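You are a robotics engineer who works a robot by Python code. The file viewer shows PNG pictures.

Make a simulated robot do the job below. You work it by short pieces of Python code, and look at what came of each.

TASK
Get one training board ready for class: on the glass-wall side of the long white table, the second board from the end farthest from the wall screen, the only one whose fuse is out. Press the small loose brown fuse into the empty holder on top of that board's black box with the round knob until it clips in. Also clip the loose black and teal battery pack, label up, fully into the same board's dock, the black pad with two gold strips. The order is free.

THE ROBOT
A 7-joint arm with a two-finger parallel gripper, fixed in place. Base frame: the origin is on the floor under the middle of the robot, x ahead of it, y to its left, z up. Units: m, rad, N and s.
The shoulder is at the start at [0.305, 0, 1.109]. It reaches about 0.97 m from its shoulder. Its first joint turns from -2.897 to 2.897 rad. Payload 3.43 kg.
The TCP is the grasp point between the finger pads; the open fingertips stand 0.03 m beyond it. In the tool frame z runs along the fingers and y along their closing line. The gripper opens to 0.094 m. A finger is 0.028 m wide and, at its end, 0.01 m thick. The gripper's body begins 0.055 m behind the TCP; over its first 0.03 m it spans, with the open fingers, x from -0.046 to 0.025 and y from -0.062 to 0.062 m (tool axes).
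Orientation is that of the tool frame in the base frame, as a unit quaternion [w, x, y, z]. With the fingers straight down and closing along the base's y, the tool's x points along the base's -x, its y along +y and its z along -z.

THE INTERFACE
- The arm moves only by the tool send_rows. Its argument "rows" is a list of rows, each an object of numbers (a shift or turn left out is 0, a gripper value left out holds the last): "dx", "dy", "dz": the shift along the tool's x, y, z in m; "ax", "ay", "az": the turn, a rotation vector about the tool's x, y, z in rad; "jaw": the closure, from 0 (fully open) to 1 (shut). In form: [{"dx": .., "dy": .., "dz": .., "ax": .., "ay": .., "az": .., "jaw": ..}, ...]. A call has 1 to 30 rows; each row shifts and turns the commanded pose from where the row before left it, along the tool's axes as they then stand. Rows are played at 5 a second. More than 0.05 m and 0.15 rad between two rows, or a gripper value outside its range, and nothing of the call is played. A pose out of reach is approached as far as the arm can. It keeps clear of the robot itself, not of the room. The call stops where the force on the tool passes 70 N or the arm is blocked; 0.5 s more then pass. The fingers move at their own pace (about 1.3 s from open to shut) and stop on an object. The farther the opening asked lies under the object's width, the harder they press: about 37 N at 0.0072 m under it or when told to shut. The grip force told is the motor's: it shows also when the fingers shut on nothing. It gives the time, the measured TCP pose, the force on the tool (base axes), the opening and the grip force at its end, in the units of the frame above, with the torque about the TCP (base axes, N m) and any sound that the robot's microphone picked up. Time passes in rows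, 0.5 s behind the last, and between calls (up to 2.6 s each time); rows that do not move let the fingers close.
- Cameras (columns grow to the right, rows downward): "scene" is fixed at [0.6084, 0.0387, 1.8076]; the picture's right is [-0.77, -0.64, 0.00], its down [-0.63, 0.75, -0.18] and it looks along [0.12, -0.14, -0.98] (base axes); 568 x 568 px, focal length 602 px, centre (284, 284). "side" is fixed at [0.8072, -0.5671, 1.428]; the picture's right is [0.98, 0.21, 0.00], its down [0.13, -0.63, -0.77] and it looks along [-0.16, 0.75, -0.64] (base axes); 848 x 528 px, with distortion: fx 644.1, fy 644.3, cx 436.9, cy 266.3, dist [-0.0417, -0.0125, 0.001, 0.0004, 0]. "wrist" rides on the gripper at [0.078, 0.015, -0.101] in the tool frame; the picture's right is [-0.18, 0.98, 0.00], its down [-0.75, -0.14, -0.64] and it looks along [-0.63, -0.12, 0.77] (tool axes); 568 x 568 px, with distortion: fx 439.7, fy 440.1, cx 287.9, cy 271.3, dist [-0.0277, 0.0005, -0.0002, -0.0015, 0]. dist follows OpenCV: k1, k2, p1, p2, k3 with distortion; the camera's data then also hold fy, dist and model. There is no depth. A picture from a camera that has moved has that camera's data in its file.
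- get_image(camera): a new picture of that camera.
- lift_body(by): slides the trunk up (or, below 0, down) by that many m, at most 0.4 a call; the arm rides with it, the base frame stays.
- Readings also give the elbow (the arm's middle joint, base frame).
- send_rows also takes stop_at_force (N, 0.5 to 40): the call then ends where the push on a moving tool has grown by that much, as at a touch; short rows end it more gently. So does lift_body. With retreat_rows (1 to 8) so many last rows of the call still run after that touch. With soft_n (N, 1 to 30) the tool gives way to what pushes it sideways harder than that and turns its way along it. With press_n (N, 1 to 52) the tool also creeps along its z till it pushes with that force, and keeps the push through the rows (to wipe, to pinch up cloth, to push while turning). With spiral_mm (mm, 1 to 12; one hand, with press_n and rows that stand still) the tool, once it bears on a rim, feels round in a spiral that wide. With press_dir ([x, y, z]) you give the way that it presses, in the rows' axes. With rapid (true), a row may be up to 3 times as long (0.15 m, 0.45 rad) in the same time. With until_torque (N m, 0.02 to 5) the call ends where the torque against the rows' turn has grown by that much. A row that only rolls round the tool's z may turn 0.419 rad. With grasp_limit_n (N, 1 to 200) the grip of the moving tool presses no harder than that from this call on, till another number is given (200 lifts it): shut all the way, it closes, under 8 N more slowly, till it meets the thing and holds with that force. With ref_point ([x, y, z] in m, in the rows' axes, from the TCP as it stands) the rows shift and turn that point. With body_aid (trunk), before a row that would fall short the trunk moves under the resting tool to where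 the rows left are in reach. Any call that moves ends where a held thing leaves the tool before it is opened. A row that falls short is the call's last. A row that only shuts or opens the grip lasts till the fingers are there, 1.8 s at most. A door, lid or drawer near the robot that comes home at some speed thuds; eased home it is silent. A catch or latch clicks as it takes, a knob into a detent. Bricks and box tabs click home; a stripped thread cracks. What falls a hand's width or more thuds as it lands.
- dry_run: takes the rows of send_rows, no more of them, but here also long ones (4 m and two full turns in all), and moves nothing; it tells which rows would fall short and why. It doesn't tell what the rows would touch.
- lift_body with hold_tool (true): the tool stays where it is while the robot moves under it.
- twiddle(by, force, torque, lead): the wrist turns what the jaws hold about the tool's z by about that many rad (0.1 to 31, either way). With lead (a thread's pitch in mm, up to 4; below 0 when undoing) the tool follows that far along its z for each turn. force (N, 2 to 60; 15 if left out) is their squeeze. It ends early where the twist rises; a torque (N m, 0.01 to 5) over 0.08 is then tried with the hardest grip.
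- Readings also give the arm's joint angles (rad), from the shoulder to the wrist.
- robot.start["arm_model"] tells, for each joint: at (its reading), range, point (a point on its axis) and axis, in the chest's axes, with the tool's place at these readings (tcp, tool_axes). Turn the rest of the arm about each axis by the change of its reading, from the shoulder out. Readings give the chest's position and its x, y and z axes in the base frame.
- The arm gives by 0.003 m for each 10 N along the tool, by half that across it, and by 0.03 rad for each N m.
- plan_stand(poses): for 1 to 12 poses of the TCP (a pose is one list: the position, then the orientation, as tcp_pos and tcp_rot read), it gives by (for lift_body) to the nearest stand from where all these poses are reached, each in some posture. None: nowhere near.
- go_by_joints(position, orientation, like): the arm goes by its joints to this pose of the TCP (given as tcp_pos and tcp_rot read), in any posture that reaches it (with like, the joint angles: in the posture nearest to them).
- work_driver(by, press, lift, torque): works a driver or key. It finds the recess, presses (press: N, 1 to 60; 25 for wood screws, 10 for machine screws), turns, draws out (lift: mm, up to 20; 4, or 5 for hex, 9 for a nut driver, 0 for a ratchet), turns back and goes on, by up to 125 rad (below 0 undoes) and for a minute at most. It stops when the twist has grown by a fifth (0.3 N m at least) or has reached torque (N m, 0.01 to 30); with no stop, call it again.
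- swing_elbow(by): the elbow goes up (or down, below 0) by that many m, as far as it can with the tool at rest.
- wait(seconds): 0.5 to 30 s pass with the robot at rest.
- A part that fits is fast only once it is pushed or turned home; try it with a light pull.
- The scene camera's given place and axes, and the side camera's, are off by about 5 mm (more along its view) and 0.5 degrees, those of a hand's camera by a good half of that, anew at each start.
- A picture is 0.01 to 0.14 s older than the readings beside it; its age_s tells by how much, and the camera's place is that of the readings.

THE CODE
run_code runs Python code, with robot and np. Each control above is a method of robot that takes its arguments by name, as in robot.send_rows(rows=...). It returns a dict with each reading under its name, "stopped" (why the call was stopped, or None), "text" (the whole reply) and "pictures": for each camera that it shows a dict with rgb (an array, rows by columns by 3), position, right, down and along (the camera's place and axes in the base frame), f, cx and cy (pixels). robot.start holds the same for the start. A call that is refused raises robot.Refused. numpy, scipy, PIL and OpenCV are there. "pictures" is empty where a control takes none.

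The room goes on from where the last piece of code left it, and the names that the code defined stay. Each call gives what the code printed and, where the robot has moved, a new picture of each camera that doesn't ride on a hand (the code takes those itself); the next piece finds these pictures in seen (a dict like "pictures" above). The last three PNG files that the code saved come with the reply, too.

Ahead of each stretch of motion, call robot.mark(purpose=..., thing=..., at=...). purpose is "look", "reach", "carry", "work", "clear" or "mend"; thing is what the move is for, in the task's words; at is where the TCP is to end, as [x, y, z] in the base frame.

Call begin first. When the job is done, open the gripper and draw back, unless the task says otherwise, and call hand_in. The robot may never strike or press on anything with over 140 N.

Request:
begin()

```text
The code runs in /workdir/runs/start0.
time: 0.0
tcp_pos: [0.411, 0.4102, 1.0498]
tcp_rot: [-0.001, 0.0, 1.0, 0.0]
contact_force: [0.0, 0.5, -0.1]
moment: [-0.04, -0.03, -0.01]
grip_width: 0.094
gripper_force: 0.0
joint angles: [-0.436, 1.503, -1.101, 2.098, 1.758, -2.011, 2.56]
elbow: [0.6591, 0.2025, 1.0975]
trunk travel left (down, up): [-0.224, 0.266]
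chest position: [0.3068, 0.0015, 1.1083]
chest axes: [[1.0, -0.0002, -0.0016], [0.0002, 1.0, -0.0006], [0.0016, 0.0006, 1.0]]
at 0 s; pictures: scene, side
```

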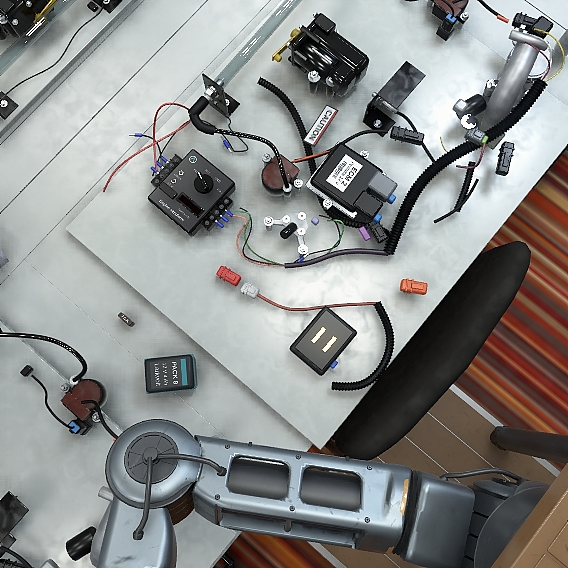

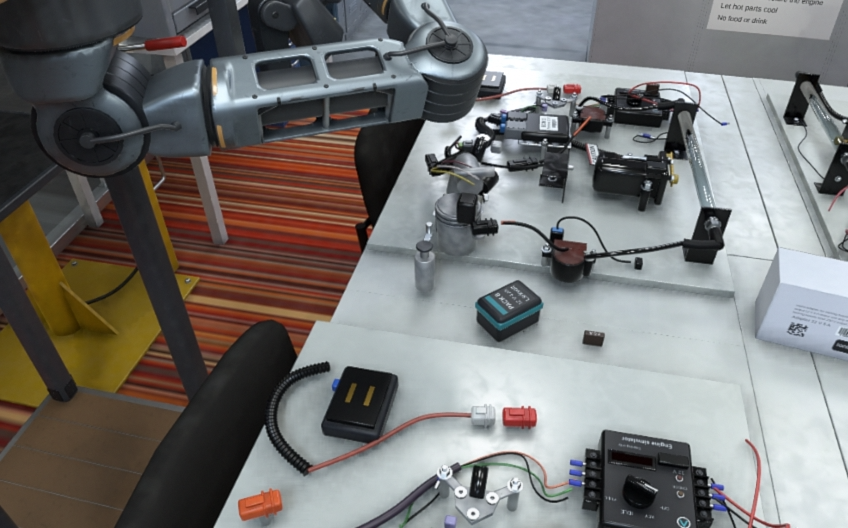

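```python
import cv2, json
from PIL import Image
print(robot.start.keys())
for k,v in robot.start.items():
    if k not in('pictures',): print(k, v)
P={}
for c in ['scene','side','wrist']:
    r=robot.get_image(camera=c)
    p=r['pictures'][c]; P[c]=p
    print(c,{k:v for k,v in p.items() if k!='rgb'})
def crop(p,x0,y0,x1,y1,s,name):
    im=Image.fromarray(p['rgb'][y0:y1,x0:x1]).resize(((x1-x0)*s,(y1-y0)*s),Image.BICUBIC); im.save(name)
crop(P['scene'],100,130,370,410,4,'a.png')
crop(P['side'],310,260,730,528,3,'b.png')
Image.fromarray(P['wrist']['rgb']).save('c.png')
```

```text
dict_keys(['stopped', 'text', 'time', 'tcp_pos', 'tcp_rot', 'contact_force', 'moment', 'grip_width', 'gripper_force', 'joint angles', 'elbow', 'trunk travel left (down, up)', 'chest position', 'chest axes', 'pictures', 'arm_model'])
stopped None
text time: 0.0
tcp_pos: [0.411, 0.4102, 1.0498]
tcp_rot: [-0.001, 0.0, 1.0, 0.0]
contact_force: [0.0, 0.5, -0.1]
moment: [-0.04, -0.03, -0.01]
grip_width: 0.094
gripper_force: 0.0
joint angles: [-0.436, 1.503, -1.101, 2.098, 1.758, -2.011, 2.56]
elbow: [0.6591, 0.2025, 1.0975]
trunk travel left (down, up): [-0.224, 0.266]
chest position: [0.3068, 0.0015, 1.1083]
chest axes: [[1.0, -0.0002, -0.0016], [0.0002, 1.0, -0.0006], [0.0016, 0.0006, 1.0]]
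time 0.0
tcp_pos [0.411, 0.4102, 1.0498]
tcp_rot [-0.001, 0.0, 1.0, 0.0]
contact_force [0.0, 0.5, -0.1]
moment [-0.04, -0.03, -0.01]
grip_width 0.094
gripper_force 0.0
joint angles [-0.436, 1.503, -1.101, 2.098, 1.758, -2.011, 2.56]
elbow [0.6591, 0.2025, 1.0975]
trunk travel left (down, up) [-0.224, 0.266]
chest position [0.3068, 0.0015, 1.1083]
chest axes [[1.0, -0.0002, -0.0016], [0.0002, 1.0, -0.0006], [0.0016, 0.0006, 1.0]]
arm_model {'at': [-0.43633, 1.5029, -1.10078, 2.09823, 1.75824, -2.0101, 2.56057], 'range': [[-2.86234, 2.86234], [-1.46608, 2.16421], [-2.56563, 2.56563], [0.03491, 2.56563], [-2.86234, 2.86234], [-2.00713, 2.00713], [-3.00197, 3.00197]], 'point': [[-0.0019, -0.0008, 0.1013], [-0.0018, -0.0007, 0.0013], [0.1075, 0.0502, -0.0067], [0.3488, 0.2012, -0.0077], [0.2859, 0.2883, 0.0474], [0.102, 0.409, 0.1503], [0.1021, 0.4091, 0.0803]], 'axis': [[0.0016, 0.0006, -1.0], [0.4226, -0.9063, 0.0001], [0.9044, 0.4216, -0.0661], [0.2448, -0.3856, 0.8896], [-0.7573, 0.497, 0.4237], [0.5493, 0.8356, 0.0016], [0.0023, 0.0004, -1.0]], 'slides': [False, False, False, False, False, False, False], 'tcp': [0.1025, 0.4091, -0.0547], 'tool_axes': [[-1.0, 0.0005, -0.0023], [0.0005, 1.0, 0.0004], [0.0023, 0.0004, -1.0]]}
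scene {'position': array([0.6084, 0.0387, 1.8076]), 'right': array([-0.7652, -0.6438,  0.    ]), 'down': array([-0.633 ,  0.7524, -0.1823]), 'along': array([ 0.1174, -0.1395, -0.9832]), 'f': 602.1, 'cx': 284.0, 'cy': 284.0, 'age_s': 0.045}
side {'position': array([ 0.8072, -0.5671,  1.428 ]), 'right': array([0.9784, 0.2069, 0.    ]), 'down': array([ 0.1326, -0.6271, -0.7676]), 'along': array([-0.1588,  0.751 , -0.6409]), 'f': 644.1, 'cx': 436.9, 'cy': 266.3, 'fy': 644.3, 'dist': array([-0.0417, -0.0125,  0.001 ,  0.0004,  0.    ]), 'model': 'radial', 'age_s': 0.032}
wrist {'position': array([0.3345, 0.425 , 1.1524]), 'right': array([ 1.852e-01,  9.827e-01, -7.000e-04]), 'down': array([ 0.7541, -0.1417,  0.6413]), 'along': array([ 0.6301, -0.1193, -0.7673]), 'f': 439.7, 'cx': 287.9, 'cy': 271.3, 'fy': 440.1, 'dist': array([-0.0277,  0.0005, -0.0002, -0.0015,  0.    ]), 'model': 'radial', 'age_s': 0.028}
at 0 s; pictures: a.png, b.png, c.png
```

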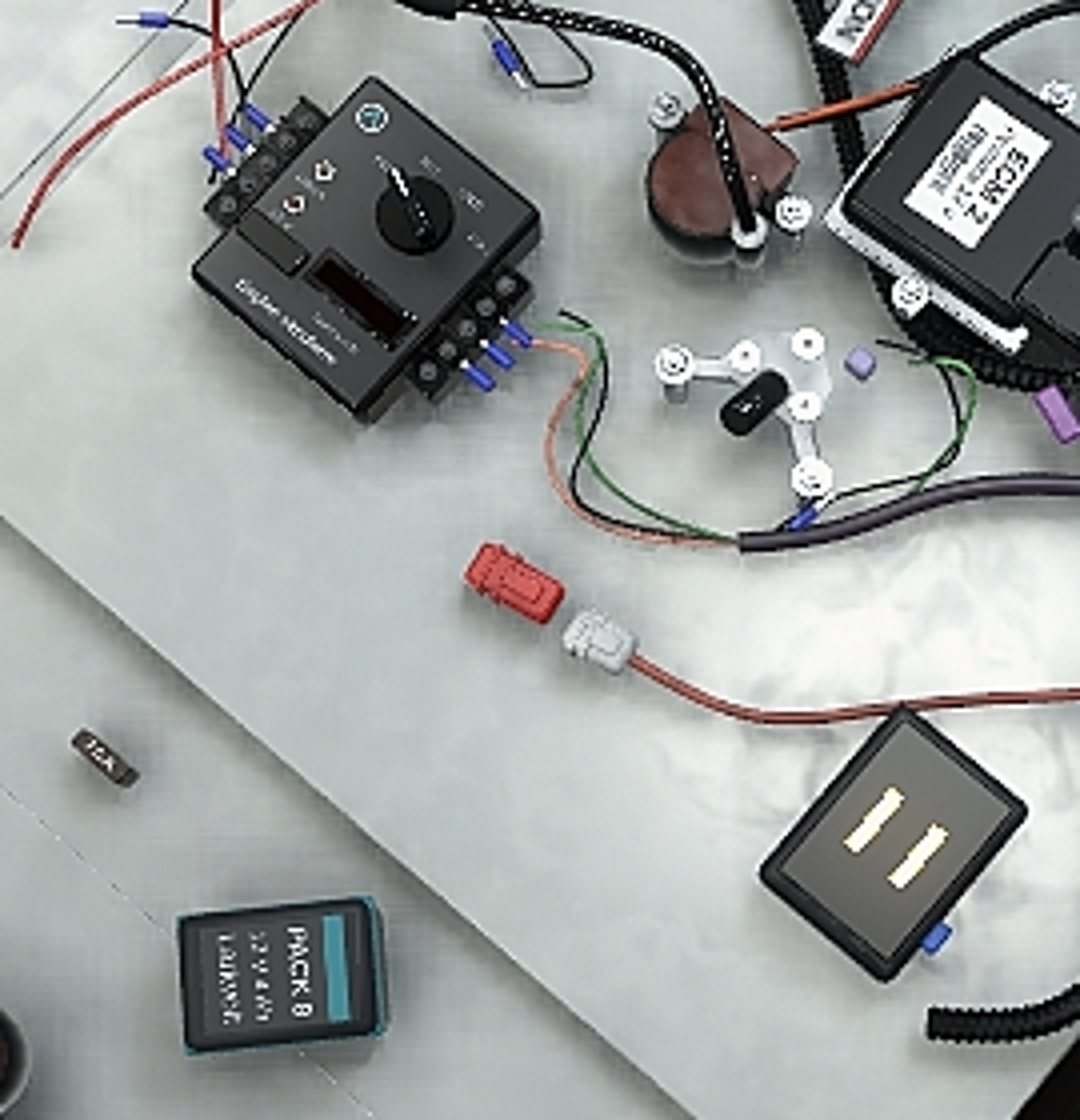

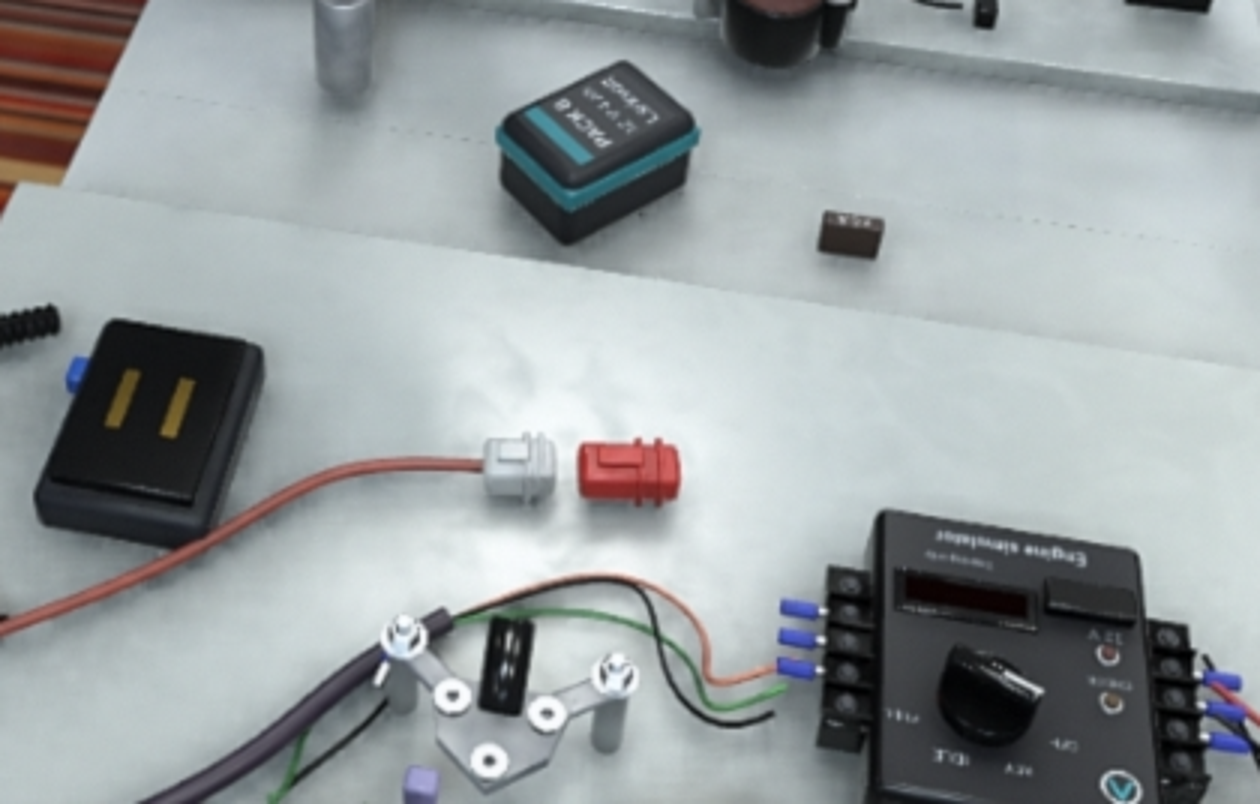

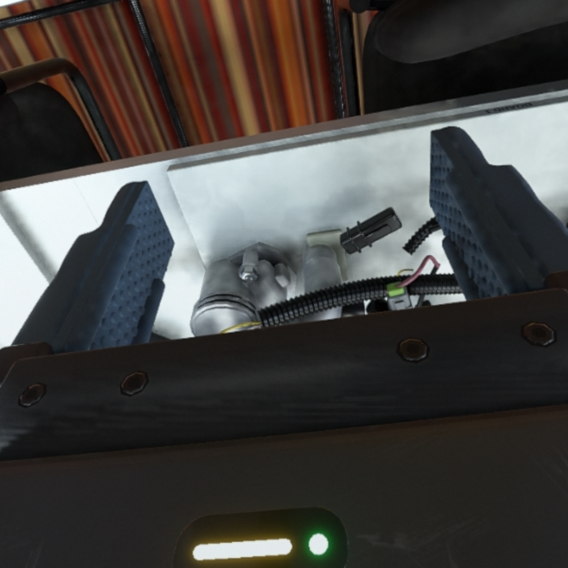

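```python
def ray(p,u,v):
    fx=p['f']; fy=p.get('fy',fx)
    K=np.array([[fx,0,p['cx']],[0,fy,p['cy']],[0,0,1.]])
    d=np.array(p.get('dist',np.zeros(5)),float)
    x,y=cv2.undistortPoints(np.array([[[u,v]]],float),K,d)[0,0]
    r=np.array(p['right'])*x+np.array(p['down'])*y+np.array(p['along'])
    return np.array(p['position'],float), r/np.linalg.norm(r)
def proj(p,X):
    X=np.atleast_2d(np.array(X,float))
    R=np.array([p['right'],p['down'],p['along']],float)
    Y=(X-np.array(p['position']))@R.T
    fx=p['f']; fy=p.get('fy',fx)
    K=np.array([[fx,0,p['cx']],[0,fy,p['cy']],[0,0,1.]])
    d=np.array(p.get('dist',np.zeros(5)),float)
    return cv2.projectPoints(Y,np.zeros(3),np.zeros(3),K,d)[0][:,0]
def onz(p,u,v,z):
    o,r=ray(p,u,v); return o+r*(z-o[2])/r[2]
def tri(*obs):
    A=np.zeros((3,3));b=np.zeros(3);rs=[]
    for p,u,v in obs:
        o,r=ray(p,u,v); M=np.eye(3)-np.outer(r,r); A+=M;b+=M@o; rs.append((o,M))
    X=np.linalg.solve(A,b)
    return X,[round(float(np.linalg.norm(M@(X-o))),4) for o,M in rs]
def avg(c,n=8):
    ims=[]
    for i in range(n):
        p=robot.get_image(camera=c)['pictures'][c]; ims.append(p['rgb'].astype(float))
    p=dict(p); p['rgb']=np.mean(ims,0).round().astype(np.uint8); p['sd']=np.std(ims,0).mean(); return p
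def zoom(p,x0,y0,w,h,s,g=1.0):
    a=p['rgb'][y0:y0+h,x0:x0+w].astype(float)/255
    a=(a**g*255).astype(np.uint8)
    im=cv2.resize(a,(a.shape[1]*s,a.shape[0]*s),interpolation=cv2.INTER_CUBIC)
    im=np.ascontiguousarray(im)
    st=10 if s>=6 else 20
    for x in range((x0+st-1)//st*st,x0+w,st):
        X=int((x-x0+.5)*s); cv2.line(im,(X,0),(X,8),(255,255,0),1); cv2.putText(im,str(x),(X-12,20),0,0.4,(255,0,255),1)
    for y in range((y0+st-1)//st*st,y0+h,st):
        Y=int((y-y0+.5)*s); cv2.line(im,(0,Y),(8,Y),(255,255,0),1); cv2.putText(im,str(y),(10,Y+4),0,0.4,(255,0,255),1)
    return im
def save(im,n): Image.fromarray(im).save(n)
S=avg('scene');D=avg('side'); print(S['sd'],D['sd'])
save(np.vstack([np.hstack([zoom(S,105,300,40,40,14,.7),zoom(D,573,318,40,40,14,.7)]),np.hstack([zoom(S,148,171,40,40,14,.5),zoom(D,653,440,40,40,14,.5)])]),'a.png')
save(np.vstack([np.hstack([zoom(S,125,330,90,90,7,.7),zoom(D,465,265,90,90,7,.7)]),np.hstack([zoom(S,280,295,90,90,7,.6),zoom(D,315,358,90,90,7,.6)])]),'b.png')
save(zoom(D,470,60,260,120,5,.6),'c.png')
```

```text
0.6785275678783307 0.6981832477419634
at 0 s; pictures: a.png, b.png, c.png
```

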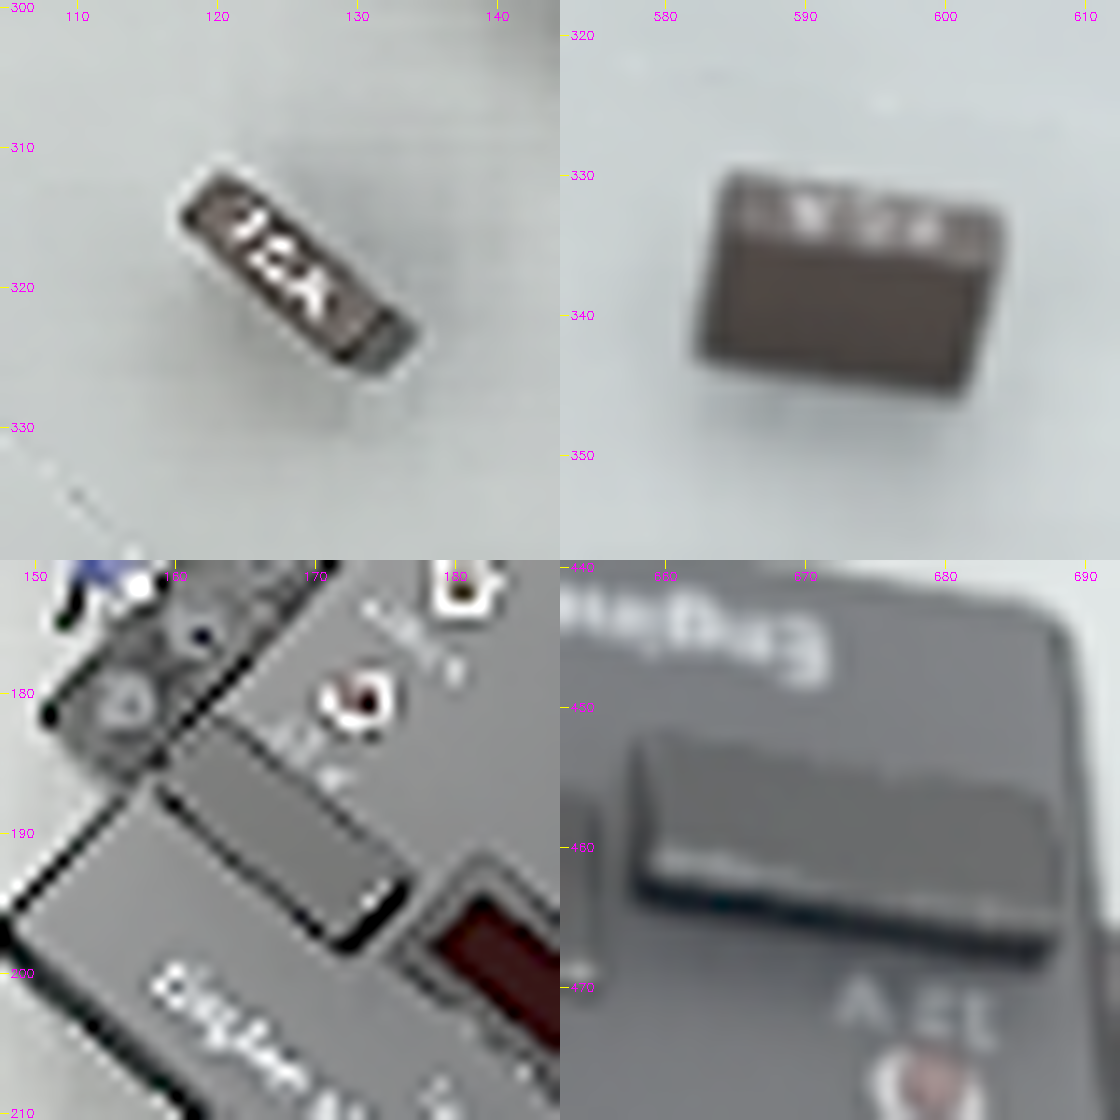

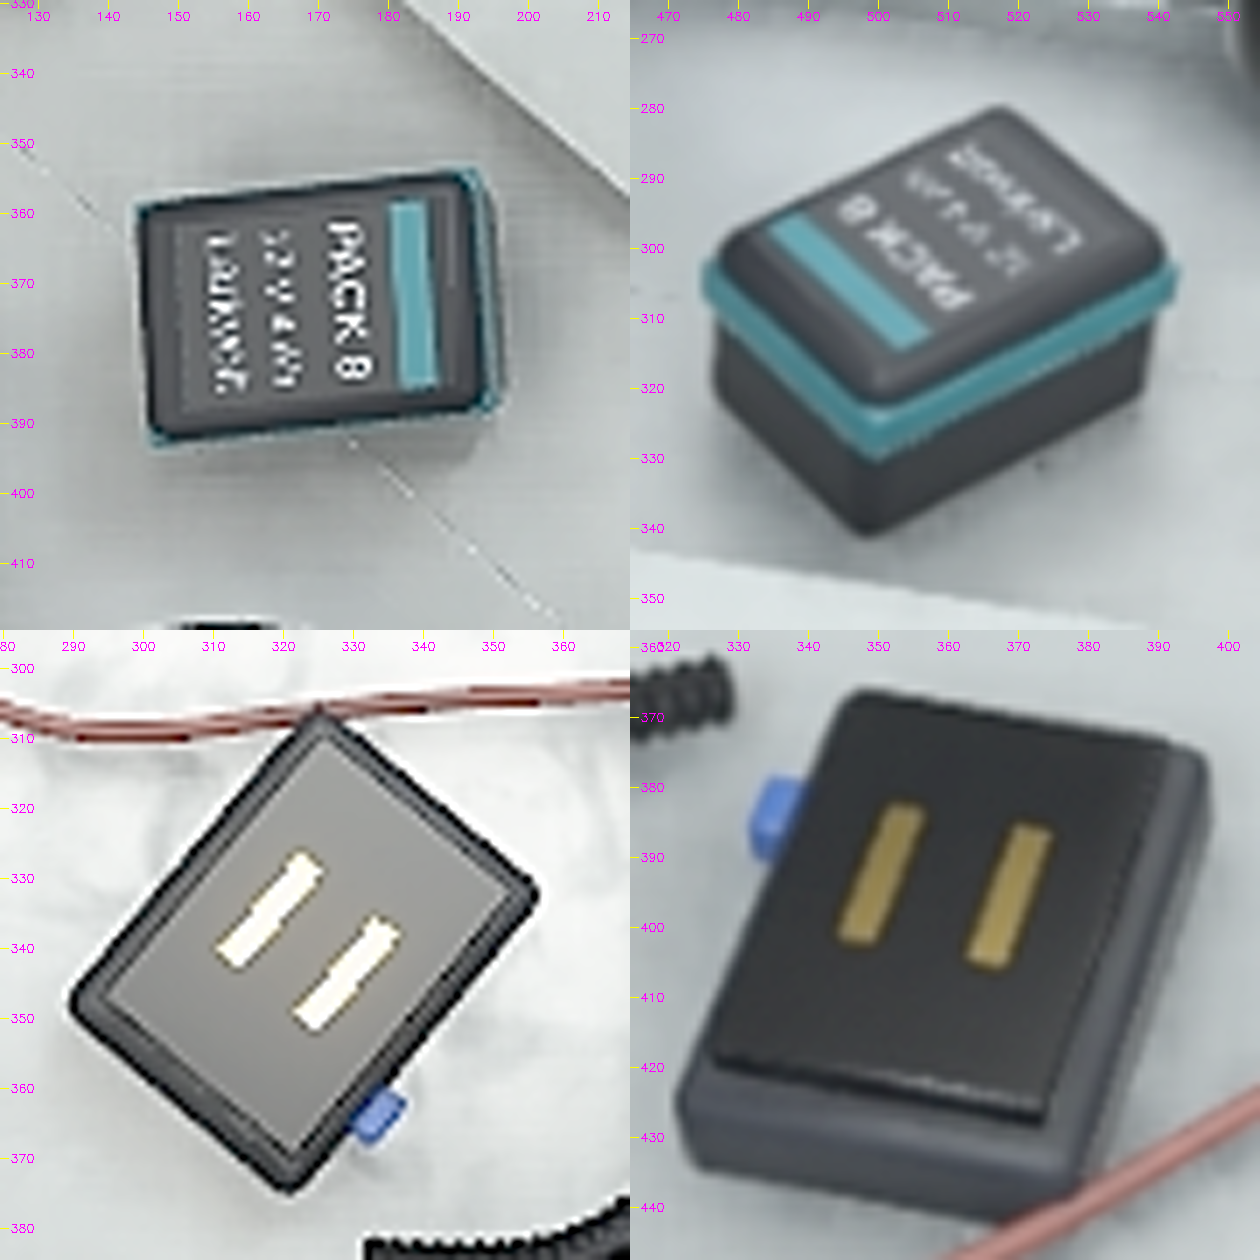

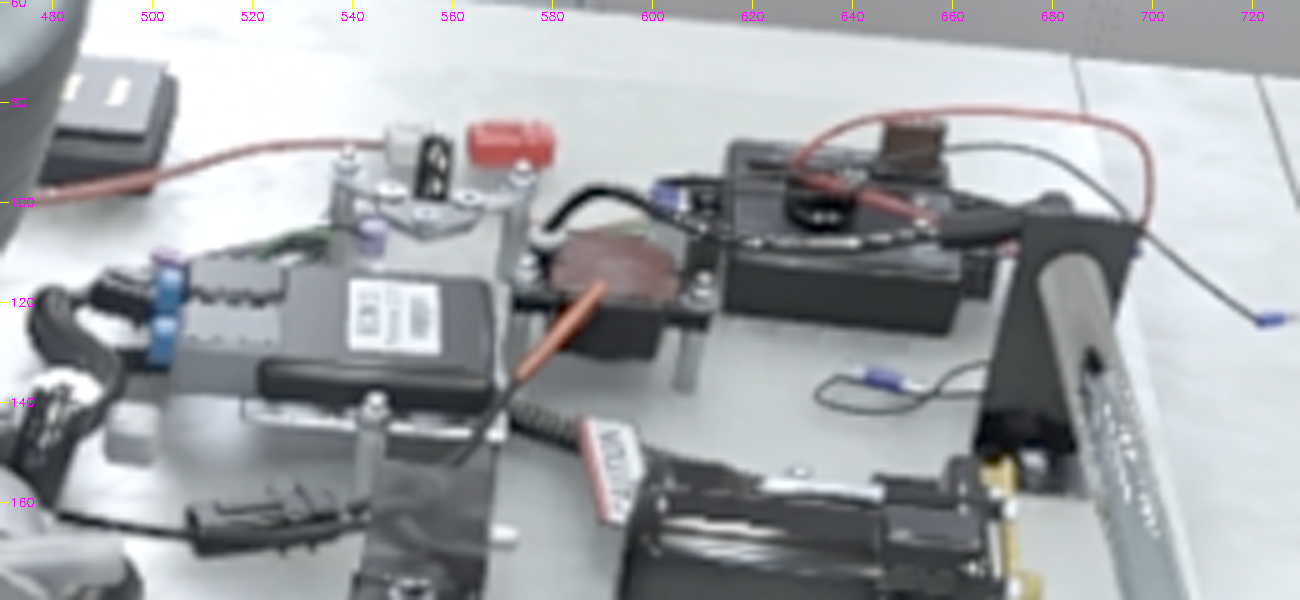

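```python
np.set_printoptions(precision=4,suppress=True)
def zz(x0,y0,s,X,Y): return (x0+X/s-.5,y0+Y/s-.5)
pairs={
 # fuse top corners
 'fuse +x+y':(zz(105,300,14,180,216),zz(573,318,14,1004-560,211)),
 'fuse +x-y':(zz(105,300,14,222,170),zz(573,318,14,997-560,268)),
 'fuse -x-y':(zz(105,300,14,385,308),zz(573,318,14,718-560,232)),
 'fuse -x+y':(zz(105,300,14,342,358),zz(573,318,14,728-560,171)),
 'hold +x+y':(zz(148,171,14,150,782-560),zz(653,440,14,1052-560,795-560)),
 'hold +x-y':(zz(148,171,14,212,712-560),zz(653,440,14,1062-560,925-560)),
 'hold -x-y':(zz(148,171,14,402,872-560),zz(653,440,14,652-560,868-560)),
 'hold -x+y':(zz(148,171,14,340,940-560),zz(653,440,14,648-560,733-560)),
 'led':(zz(148,171,14,358,700-560),zz(653,440,14,935-560,1085-560)),
 'bat stripe a':(zz(125,330,7,390,203),zz(465,265,7,932-630,333)),
 'bat stripe b':(zz(125,330,7,423,200),zz(465,265,7,898-630,352)),
 'bat stripe c':(zz(125,330,7,436,387),zz(465,265,7,768-630,230)),
 'bat stripe d':(zz(125,330,7,402,390),zz(465,265,7,801-630,212)),
 'dock +x-y':(zz(280,295,7,325,738-630),zz(315,358,7,1044-630,1104-630)),
 'dock -x-y':(zz(280,295,7,511,892-630),zz(315,358,7,712-630,1047-630)),
 'dock -x+y':(zz(280,295,7,290,1155-630),zz(315,358,7,855-630,692-630)),
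 'dock +x+y':(zz(280,295,7,104,997-630),zz(315,358,7,1170-630,741-630)),
 'gold1':(zz(280,295,7,270,909-630),zz(315,358,7,1010-630,896-630)),
 'gold2':(zz(280,295,7,346,973-630),zz(315,358,7,881-630,873-630)),
}
T={}
for k,(a,b) in pairs.items():
    X,e=tri((S,*a),(D,*b)); T[k]=X; print(k,X,e)
```

```text
fuse +x+y [0.9144 0.1191 0.7632] [0.006, 0.006]
fuse +x-y [0.9142 0.1114 0.7625] [0.0063, 0.0063]
fuse -x-y [0.8864 0.1109 0.7626] [0.0067, 0.0067]
fuse -x+y [0.8866 0.119  0.7633] [0.0062, 0.0062]
hold +x+y [ 1.0054 -0.0962  0.7967] [0.0054, 0.0054]
hold +x-y [ 1.0056 -0.1082  0.7961] [0.0056, 0.0056]
hold -x-y [ 0.9736 -0.1082  0.7948] [0.0057, 0.0057]
hold -x+y [ 0.9733 -0.0964  0.7963] [0.0055, 0.0055]
led [ 0.9953 -0.122   0.7911] [0.0049, 0.0049]
bat stripe a [0.7749 0.1024 0.7919] [0.0063, 0.0063]
bat stripe b [0.7691 0.0968 0.7908] [0.0067, 0.0067]
bat stripe c [0.7375 0.1278 0.7904] [0.0065, 0.0065]
bat stripe d [0.7433 0.1335 0.7914] [0.0062, 0.0062]
dock +x-y [ 0.6408 -0.12    0.7856] [0.0059, 0.0059]
dock -x-y [ 0.5817 -0.1204  0.7856] [0.0067, 0.0067]
dock -x+y [ 0.5816 -0.0371  0.7857] [0.0076, 0.0076]
dock +x+y [ 0.6413 -0.0367  0.7857] [0.0063, 0.0063]
gold1 [ 0.6236 -0.0791  0.7876] [0.0068, 0.0068]
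gold2 [ 0.5997 -0.0791  0.7878] [0.0069, 0.0069]
at 0 s; pictures: none, as the robot has not moved
```

```python
from scipy.spatial.transform import Rotation as Rot, Slerp
from scipy.interpolate import CubicSpline
def Rq(q): return Rot.from_quat([q[1],q[2],q[3],q[0]])
def qR(R): x,y,z,w=R.as_quat(); return [float(w),float(x),float(y),float(z)]
R0=Rot.from_matrix(np.diag([-1.,1,-1]))
def Ry(deg): return Rot.from_euler('z',deg,degrees=True)*R0
last=robot.start
def pose(r=None):
    r=r or last; return np.array(r['tcp_pos'],float),Rq(r['tcp_rot'])
def bez(C,t):
    C=[np.array(c,float) for c in C]
    while len(C)>1: C=[a*(1-t)+b*t for a,b in zip(C[:-1],C[1:])]
    return C[0]
def torows(p,R,poses,jaws=None):
    rows=[]
    for i,(q,Q) in enumerate(poses):
        d=R.inv().apply(q-p); a=(R.inv()*Q).as_rotvec()
        row=dict(zip(['dx','dy','dz','ax','ay','az'],map(float,[*d,*a])))
        if jaws is not None and jaws[i] is not None: row['jaw']=float(jaws[i])
        rows.append(row); p,R=q,Q
    return rows
def path(ctrl,Rg,n,jaw=None,rot_span=(0,1),jaw_from=0,start=None):
    p,R=start or pose()
    C=[p]+[np.array(c,float) for c in ctrl]
    ts=np.linspace(0,1,400); pts=np.array([bez(C,t) for t in ts])
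    s=np.r_[0,np.cumsum(np.linalg.norm(np.diff(pts,axis=0),axis=1))]+ts*1e-9; s/=s[-1]
    dR=(R.inv()*Rg).as_rotvec(); out=[];jw=[]
    for i in range(1,n+1):
        u=i/n; e=u*u*(3-2*u)
        w=np.clip((e-rot_span[0])/(rot_span[1]-rot_span[0]),0,1)
        out.append((bez(C,np.interp(e,s,ts)),R*Rot.from_rotvec(dR*w)))
        jw.append(jaw if (jaw is not None and u>=jaw_from) else None)
    return torows(p,R,out,jw)
def mx(rows): return max(np.linalg.norm([r.get(k,0) for k in('dx','dy','dz')]) for r in rows),max(np.linalg.norm([r.get(k,0) for k in('ax','ay','az')]) for r in rows)
def send(rows,**k):
    global last
    last=robot.send_rows(rows=rows,**k); print(last['text']); return last
b=onz(D,425,287,.745); print('bottle',b)
for h in(.82,.84,.86,.88): print(h,proj(D,[b[0],b[1],h]))
b=onz(D,456,240,.76); print('can',b)
for h in(.85,.9,.95): print(h,proj(D,[b[0],b[1],h]))
# battery band corners
bc=[]
for a,b in [((134,203),(1181,266)),((478,166),(876,428)),((499,410),(700,267)),((150,447),None)]:
    if b: X,e=tri((S,*zz(125,330,7,*a)),(D,*zz(465,265,7,b[0]-630,b[1]))); print(X,e); bc.append(X)
print((bc[0]+bc[2])/2,np.linalg.norm(bc[0]-bc[1]),np.linalg.norm(bc[2]-bc[1]))
rows=path([[0.70,0.17,1.05],[0.772,0.131,0.89]],Ry(45.3),18)
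print(mx(rows)); print(robot.dry_run(rows=rows)['text'])
print(robot.plan_stand(poses=[[0.773,0.132,0.79,*qR(Ry(45))],[0.611,-0.079,0.83,*qR(Ry(90))],[0.9,0.115,0.78,*qR(Ry(0))],[0.989,-0.102,0.83,*qR(Ry(0))]])['text'])
W0=avg('wrist'); W0['tcp']=pose()
save(zoom(W0,0,100,568,300,2,.6),'a.png')
```

```text
bottle [0.6301 0.179  0.745 ]
0.82 [[424.4229 250.0614]]
0.84 [[424.2585 239.6027]]
0.86 [[424.0901 228.8653]]
0.88 [[423.9176 217.8389]]
can [0.659  0.2907 0.76  ]
0.85 [[457.0627 195.6794]]
0.9 [[457.6963 168.9302]]
0.95 [[458.3682 140.4765]]
[0.8233 0.1429 0.7831] [0.0066, 0.0066]
[0.7664 0.0827 0.7822] [0.006, 0.006]
[0.7239 0.1229 0.7815] [0.0061, 0.0061]
[0.7736 0.1329 0.7823] 0.08276921027551017 0.058514530059013775
(np.float64(0.04204416743484037), np.float64(0.06561524160443269))
would fall short: row 4, 5, 6, 7, 8, 9, 10, 11, 12, 13, 14, 15, 16, 17, 18 (row 4: the arm would meet the robot's body; short by 0.006 m and 0.0 rad; another posture of the arm reaches the last pose; with body_aid the robot looks for a place from which the rows are in reach)
by: 0.0
at 0 s; pictures: scene, side, a.png
```

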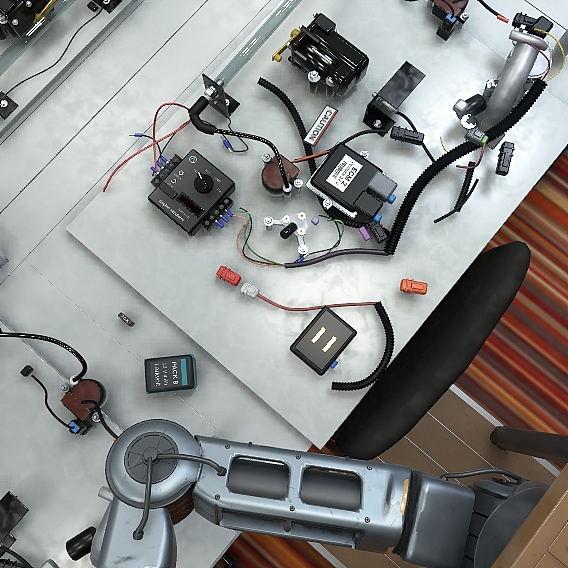

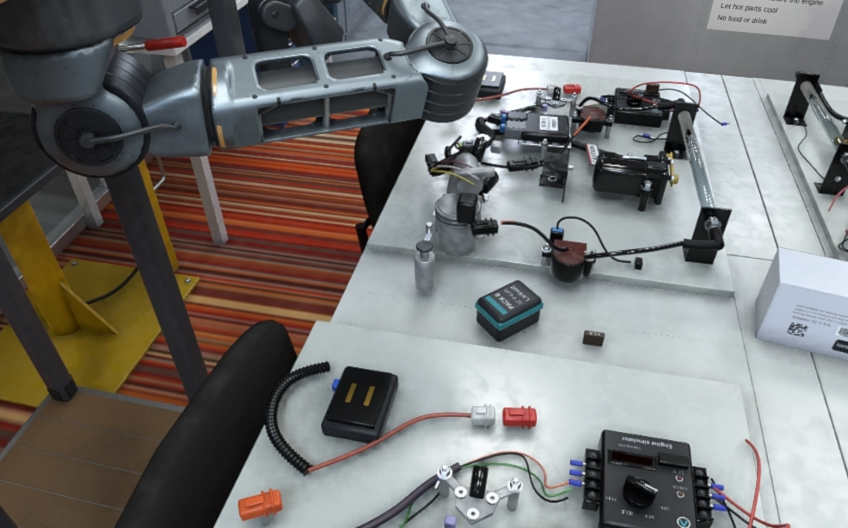

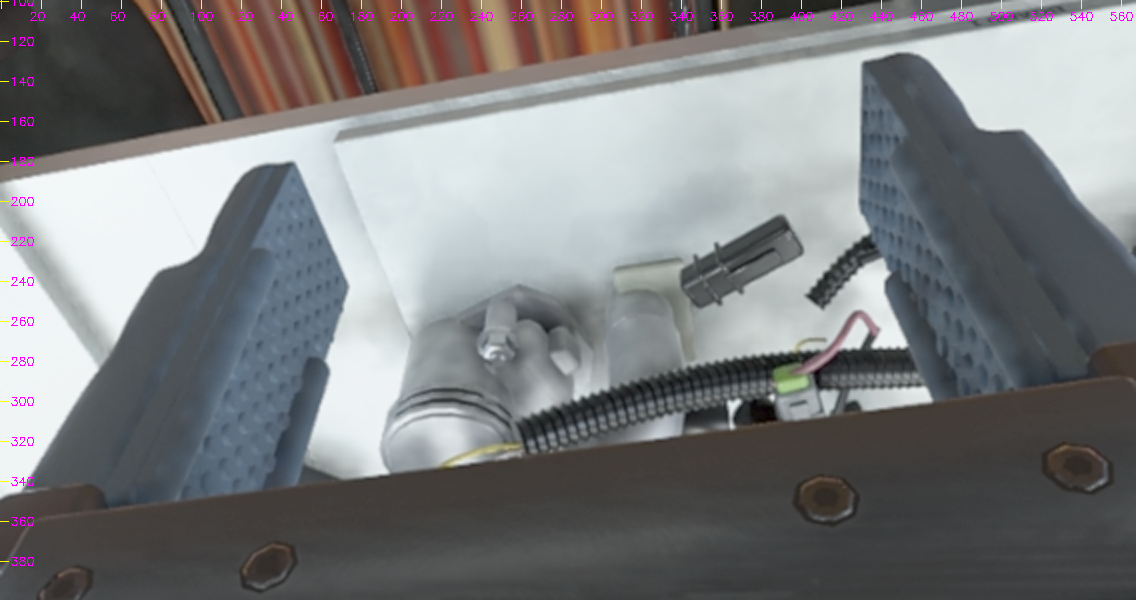

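```python
G=[0.772,0.131,0.89]
for name,ctrl,span in [('a',[[0.70,0.41,1.05],G],(0,1)),('b',[[0.72,0.33,1.02],G],(0,1)),('c',[[0.70,0.25,1.0],G],(0,1)),('d',[[0.70,0.17,1.05],G],(.3,1)),('e',[[0.72,0.33,1.02],G],(.3,1)),('f',[[0.72,0.41,1.0],G],(.3,1)),('g',[[0.45,0.41,0.98],[0.75,0.2,1.02],G],(0,1)),('h',[G],(0,1))]:
    rows=path(ctrl,Ry(45.3),18,rot_span=span)
    print(name,np.round(mx(rows),3),robot.dry_run(rows=rows)['text'])
```

```text
a [0.044 0.066] every row is in reach
b [0.042 0.066] every row is in reach
c [0.041 0.066] would fall short: row 8, 9, 10, 11, 12, 13, 14, 15, 16, 17, 18 (row 8: the arm would meet the robot's body; short by 0.036 m and 0.07 rad; another posture of the arm reaches the last pose; with body_aid the robot looks for a place from which the rows are in reach)
d [0.042 0.094] would fall short: row 4, 5, 6, 7, 8, 9, 10, 11, 12, 13, 14, 15, 16, 17, 18 (row 4: the arm would meet the robot's body; short by 0.005 m and 0.0 rad; another posture of the arm reaches the last pose; with body_aid the robot looks for a place from which the rows are in reach)
e [0.042 0.094] every row is in reach
f [0.044 0.094] every row is in reach
g [0.042 0.066] would fall short: row 8, 9, 10, 11, 12, 13, 14, 15, 16, 17, 18 (row 8: the arm would meet the robot's body; short by 0.034 m and 0.052 rad; another posture of the arm reaches the last pose; with body_aid the robot looks for a place from which the rows are in reach)
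h [0.04  0.066] would fall short: row 5, 6, 7, 8, 9, 10, 11, 12, 13, 14, 15, 16, 17, 18 (row 5: the arm would meet the robot's body; short by 0.004 m and 0.0 rad; another posture of the arm reaches the last pose; with body_aid the robot looks for a place from which the rows are in reach)
at 0 s; pictures: scene, side
```

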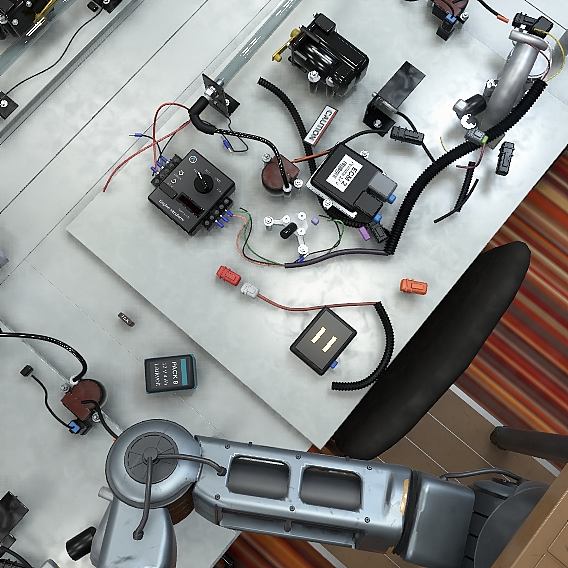

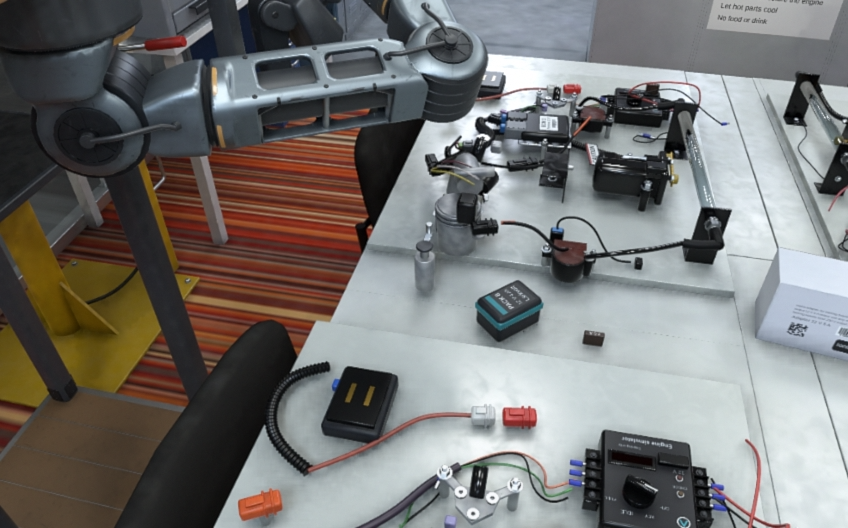

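```python
ctrl=[[0.70,0.37,1.05],[0.775,0.16,1.08],G]
rows=path(ctrl,Ry(45.3),20)
print(np.round(mx(rows),3),robot.dry_run(rows=rows)['text'])
print(np.array([bez([pose()[0]]+ctrl,t) for t in np.linspace(0,1,11)]))
A=np.array
more=torows(A(G),Ry(45.3),[(A([.773,.133,.79]),Ry(45)),(A([.773,.133,.87]),Ry(45)),(A([.611,-.079,.89]),Ry(90)),(A([.611,-.079,.82]),Ry(90)),(A([.611,-.079,.91]),Ry(90)),(A([.9,.115,.86]),Ry(0)),(A([.9,.115,.78]),Ry(0)),(A([.9,.115,.86]),Ry(0)),(A([.989,-.102,.86]),Ry(0)),(A([.989,-.102,.82]),Ry(0))])
r=robot.dry_run(rows=rows+more);print({k:v for k,v in r.items() if k!='pictures'})
```

```text
[0.042 0.059] every row is in reach
[[0.411  0.4102 1.0498]
 [0.4914 0.3934 1.0505]
 [0.5598 0.3685 1.0515]
 [0.617  0.3376 1.0513]
 [0.6638 0.3029 1.0484]
 [0.701  0.2664 1.0412]
 [0.7295 0.2302 1.0284]
 [0.75   0.1965 1.0083]
 [0.7634 0.1673 0.9796]
 [0.7704 0.1448 0.9406]
 [0.772  0.131  0.89  ]]
{'stopped': None, 'text': 'every row is in reach', 'every row is in reach': ''}
at 0 s; pictures: scene, side
```

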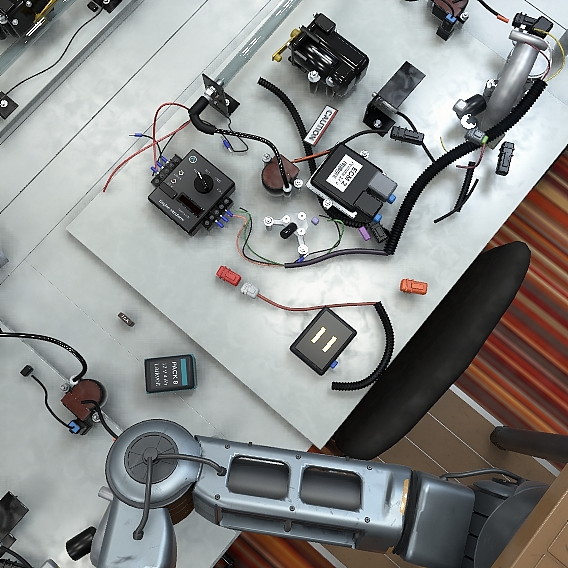

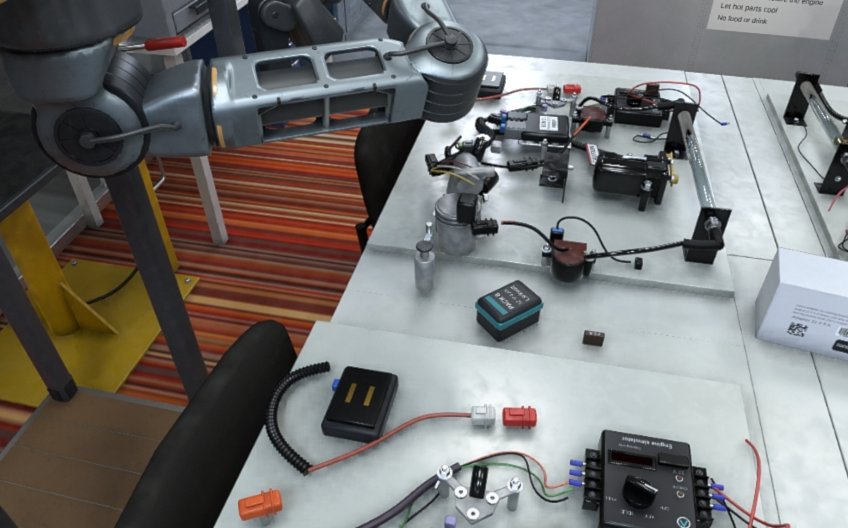

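```python
G=[0.773,0.132,0.865]
rows=path([[0.70,0.37,1.05],[0.775,0.16,1.08],G],Ry(46),20)
assert 'every row' in robot.dry_run(rows=rows)['text']
robot.mark(purpose='reach',thing='black and teal battery pack',at=G)
send(rows)
def snap():
    o={c:avg(c,6) for c in('wrist','scene','side')}; o['tcp']=pose(); o['r']={k:v for k,v in last.items() if k!='pictures'}; return o
K1=snap()
save(zoom(K1['wrist'],0,0,568,400,2,.7),'a.png')
print({k:v for k,v in K1['wrist'].items() if k!='rgb'})
```

```text
time: 5.2
tcp_pos: [0.7718, 0.1313, 0.8689]
tcp_rot: [0.0, -0.39, 0.921, 0.001]
contact_force: [0.6, -0.7, 0.1]
moment: [0.01, 0.0, -0.02]
grip_width: 0.094
gripper_force: 0.1
joint angles: [0.635, 1.477, -1.585, 1.976, 1.478, -1.593, 0.539]
elbow: [0.6497, -0.2085, 1.0697]
joints allow a turn about the tool's z of: [2.443, -3.491]
trunk travel left (down, up): [-0.224, 0.266]
chest position: [0.3063, 0.0004, 1.1086]
chest axes: [[1.0, 0.0, -0.0017], [0.0, 1.0, 0.0], [0.0017, 0.0, 1.0]]
{'position': array([0.7089, 0.0865, 0.9703]), 'right': array([-0.5774,  0.8165,  0.0025]), 'down': array([0.6275, 0.4417, 0.6413]), 'along': array([ 0.5225,  0.3718, -0.7673]), 'f': 439.7, 'cx': 287.9, 'cy': 271.3, 'fy': 440.1, 'dist': array([-0.0277,  0.0005, -0.0002, -0.0015,  0.    ]), 'model': 'radial', 'age_s': 0.055, 'sd': np.float64(2.3455252423164143)}
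at 5 s; pictures: scene, side, a.png
```

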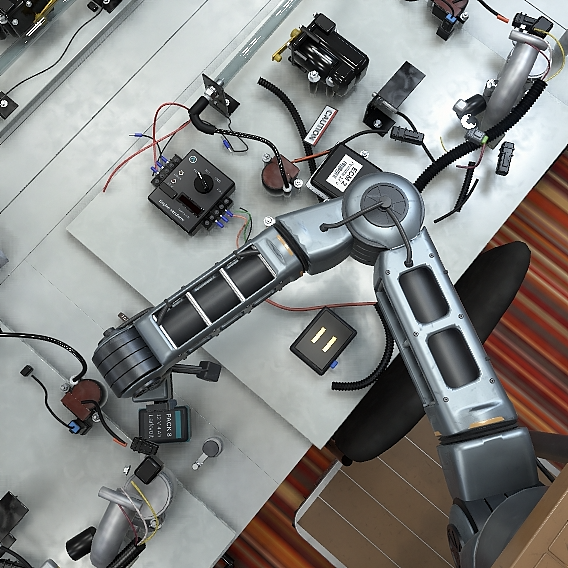

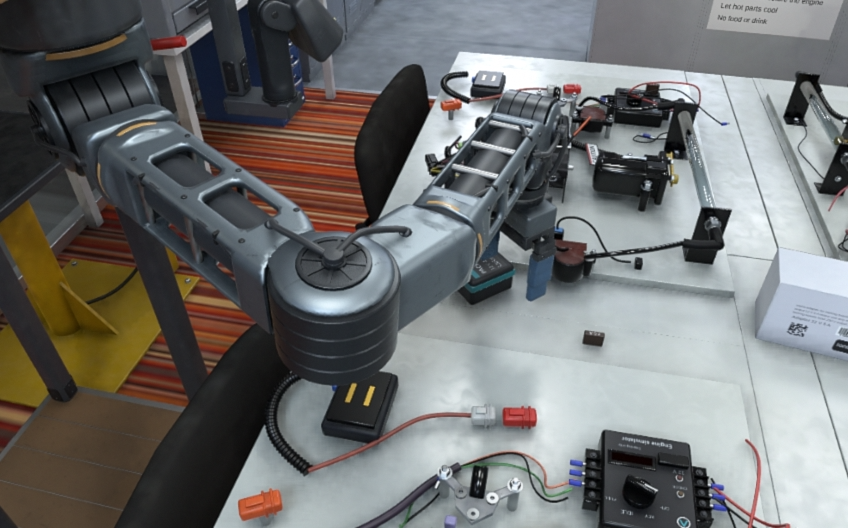

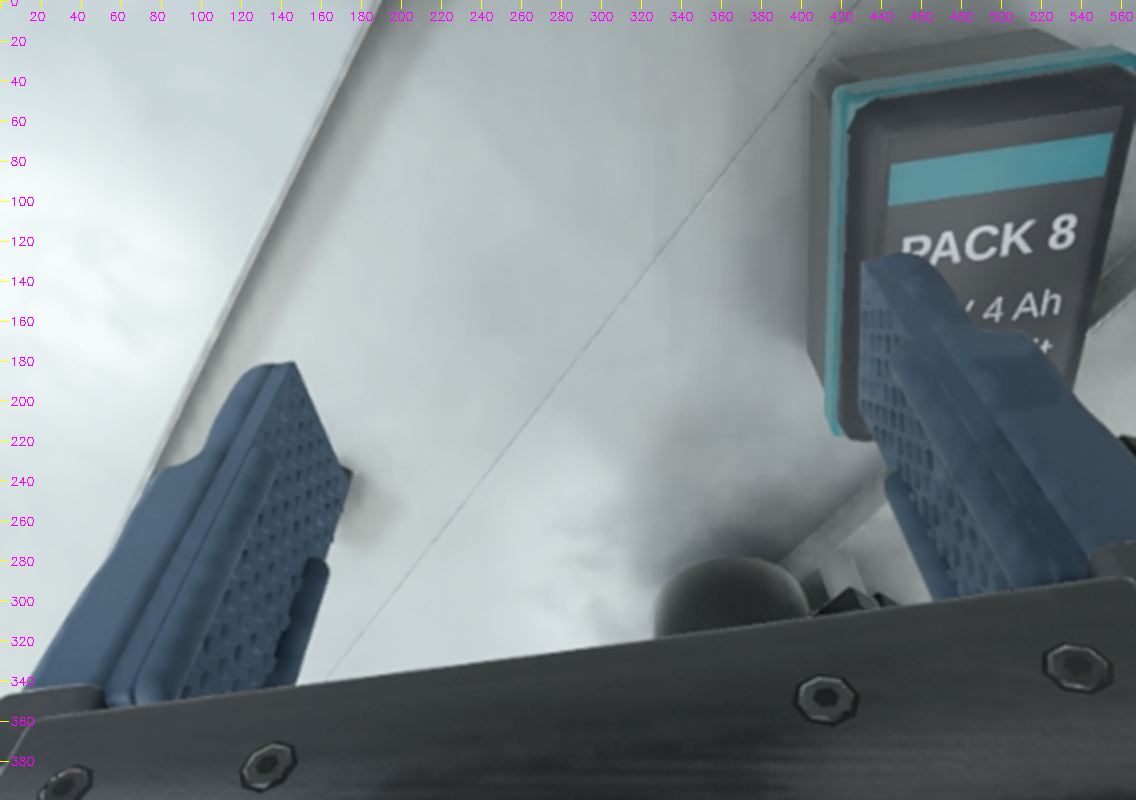

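```python
K1=snap()
save(zoom(K1['scene'],100,380,140,130,8,.7),'a.png')
save(zoom(K1['wrist'],388,0,180,230,5,.7),'b.png')
save(zoom(K1['side'],440,220,130,100,8,.7),'c.png')
print(robot.get_image(camera='wrist')['text'])
```

```text
taken
at 5 s; pictures: a.png, b.png, c.png
```

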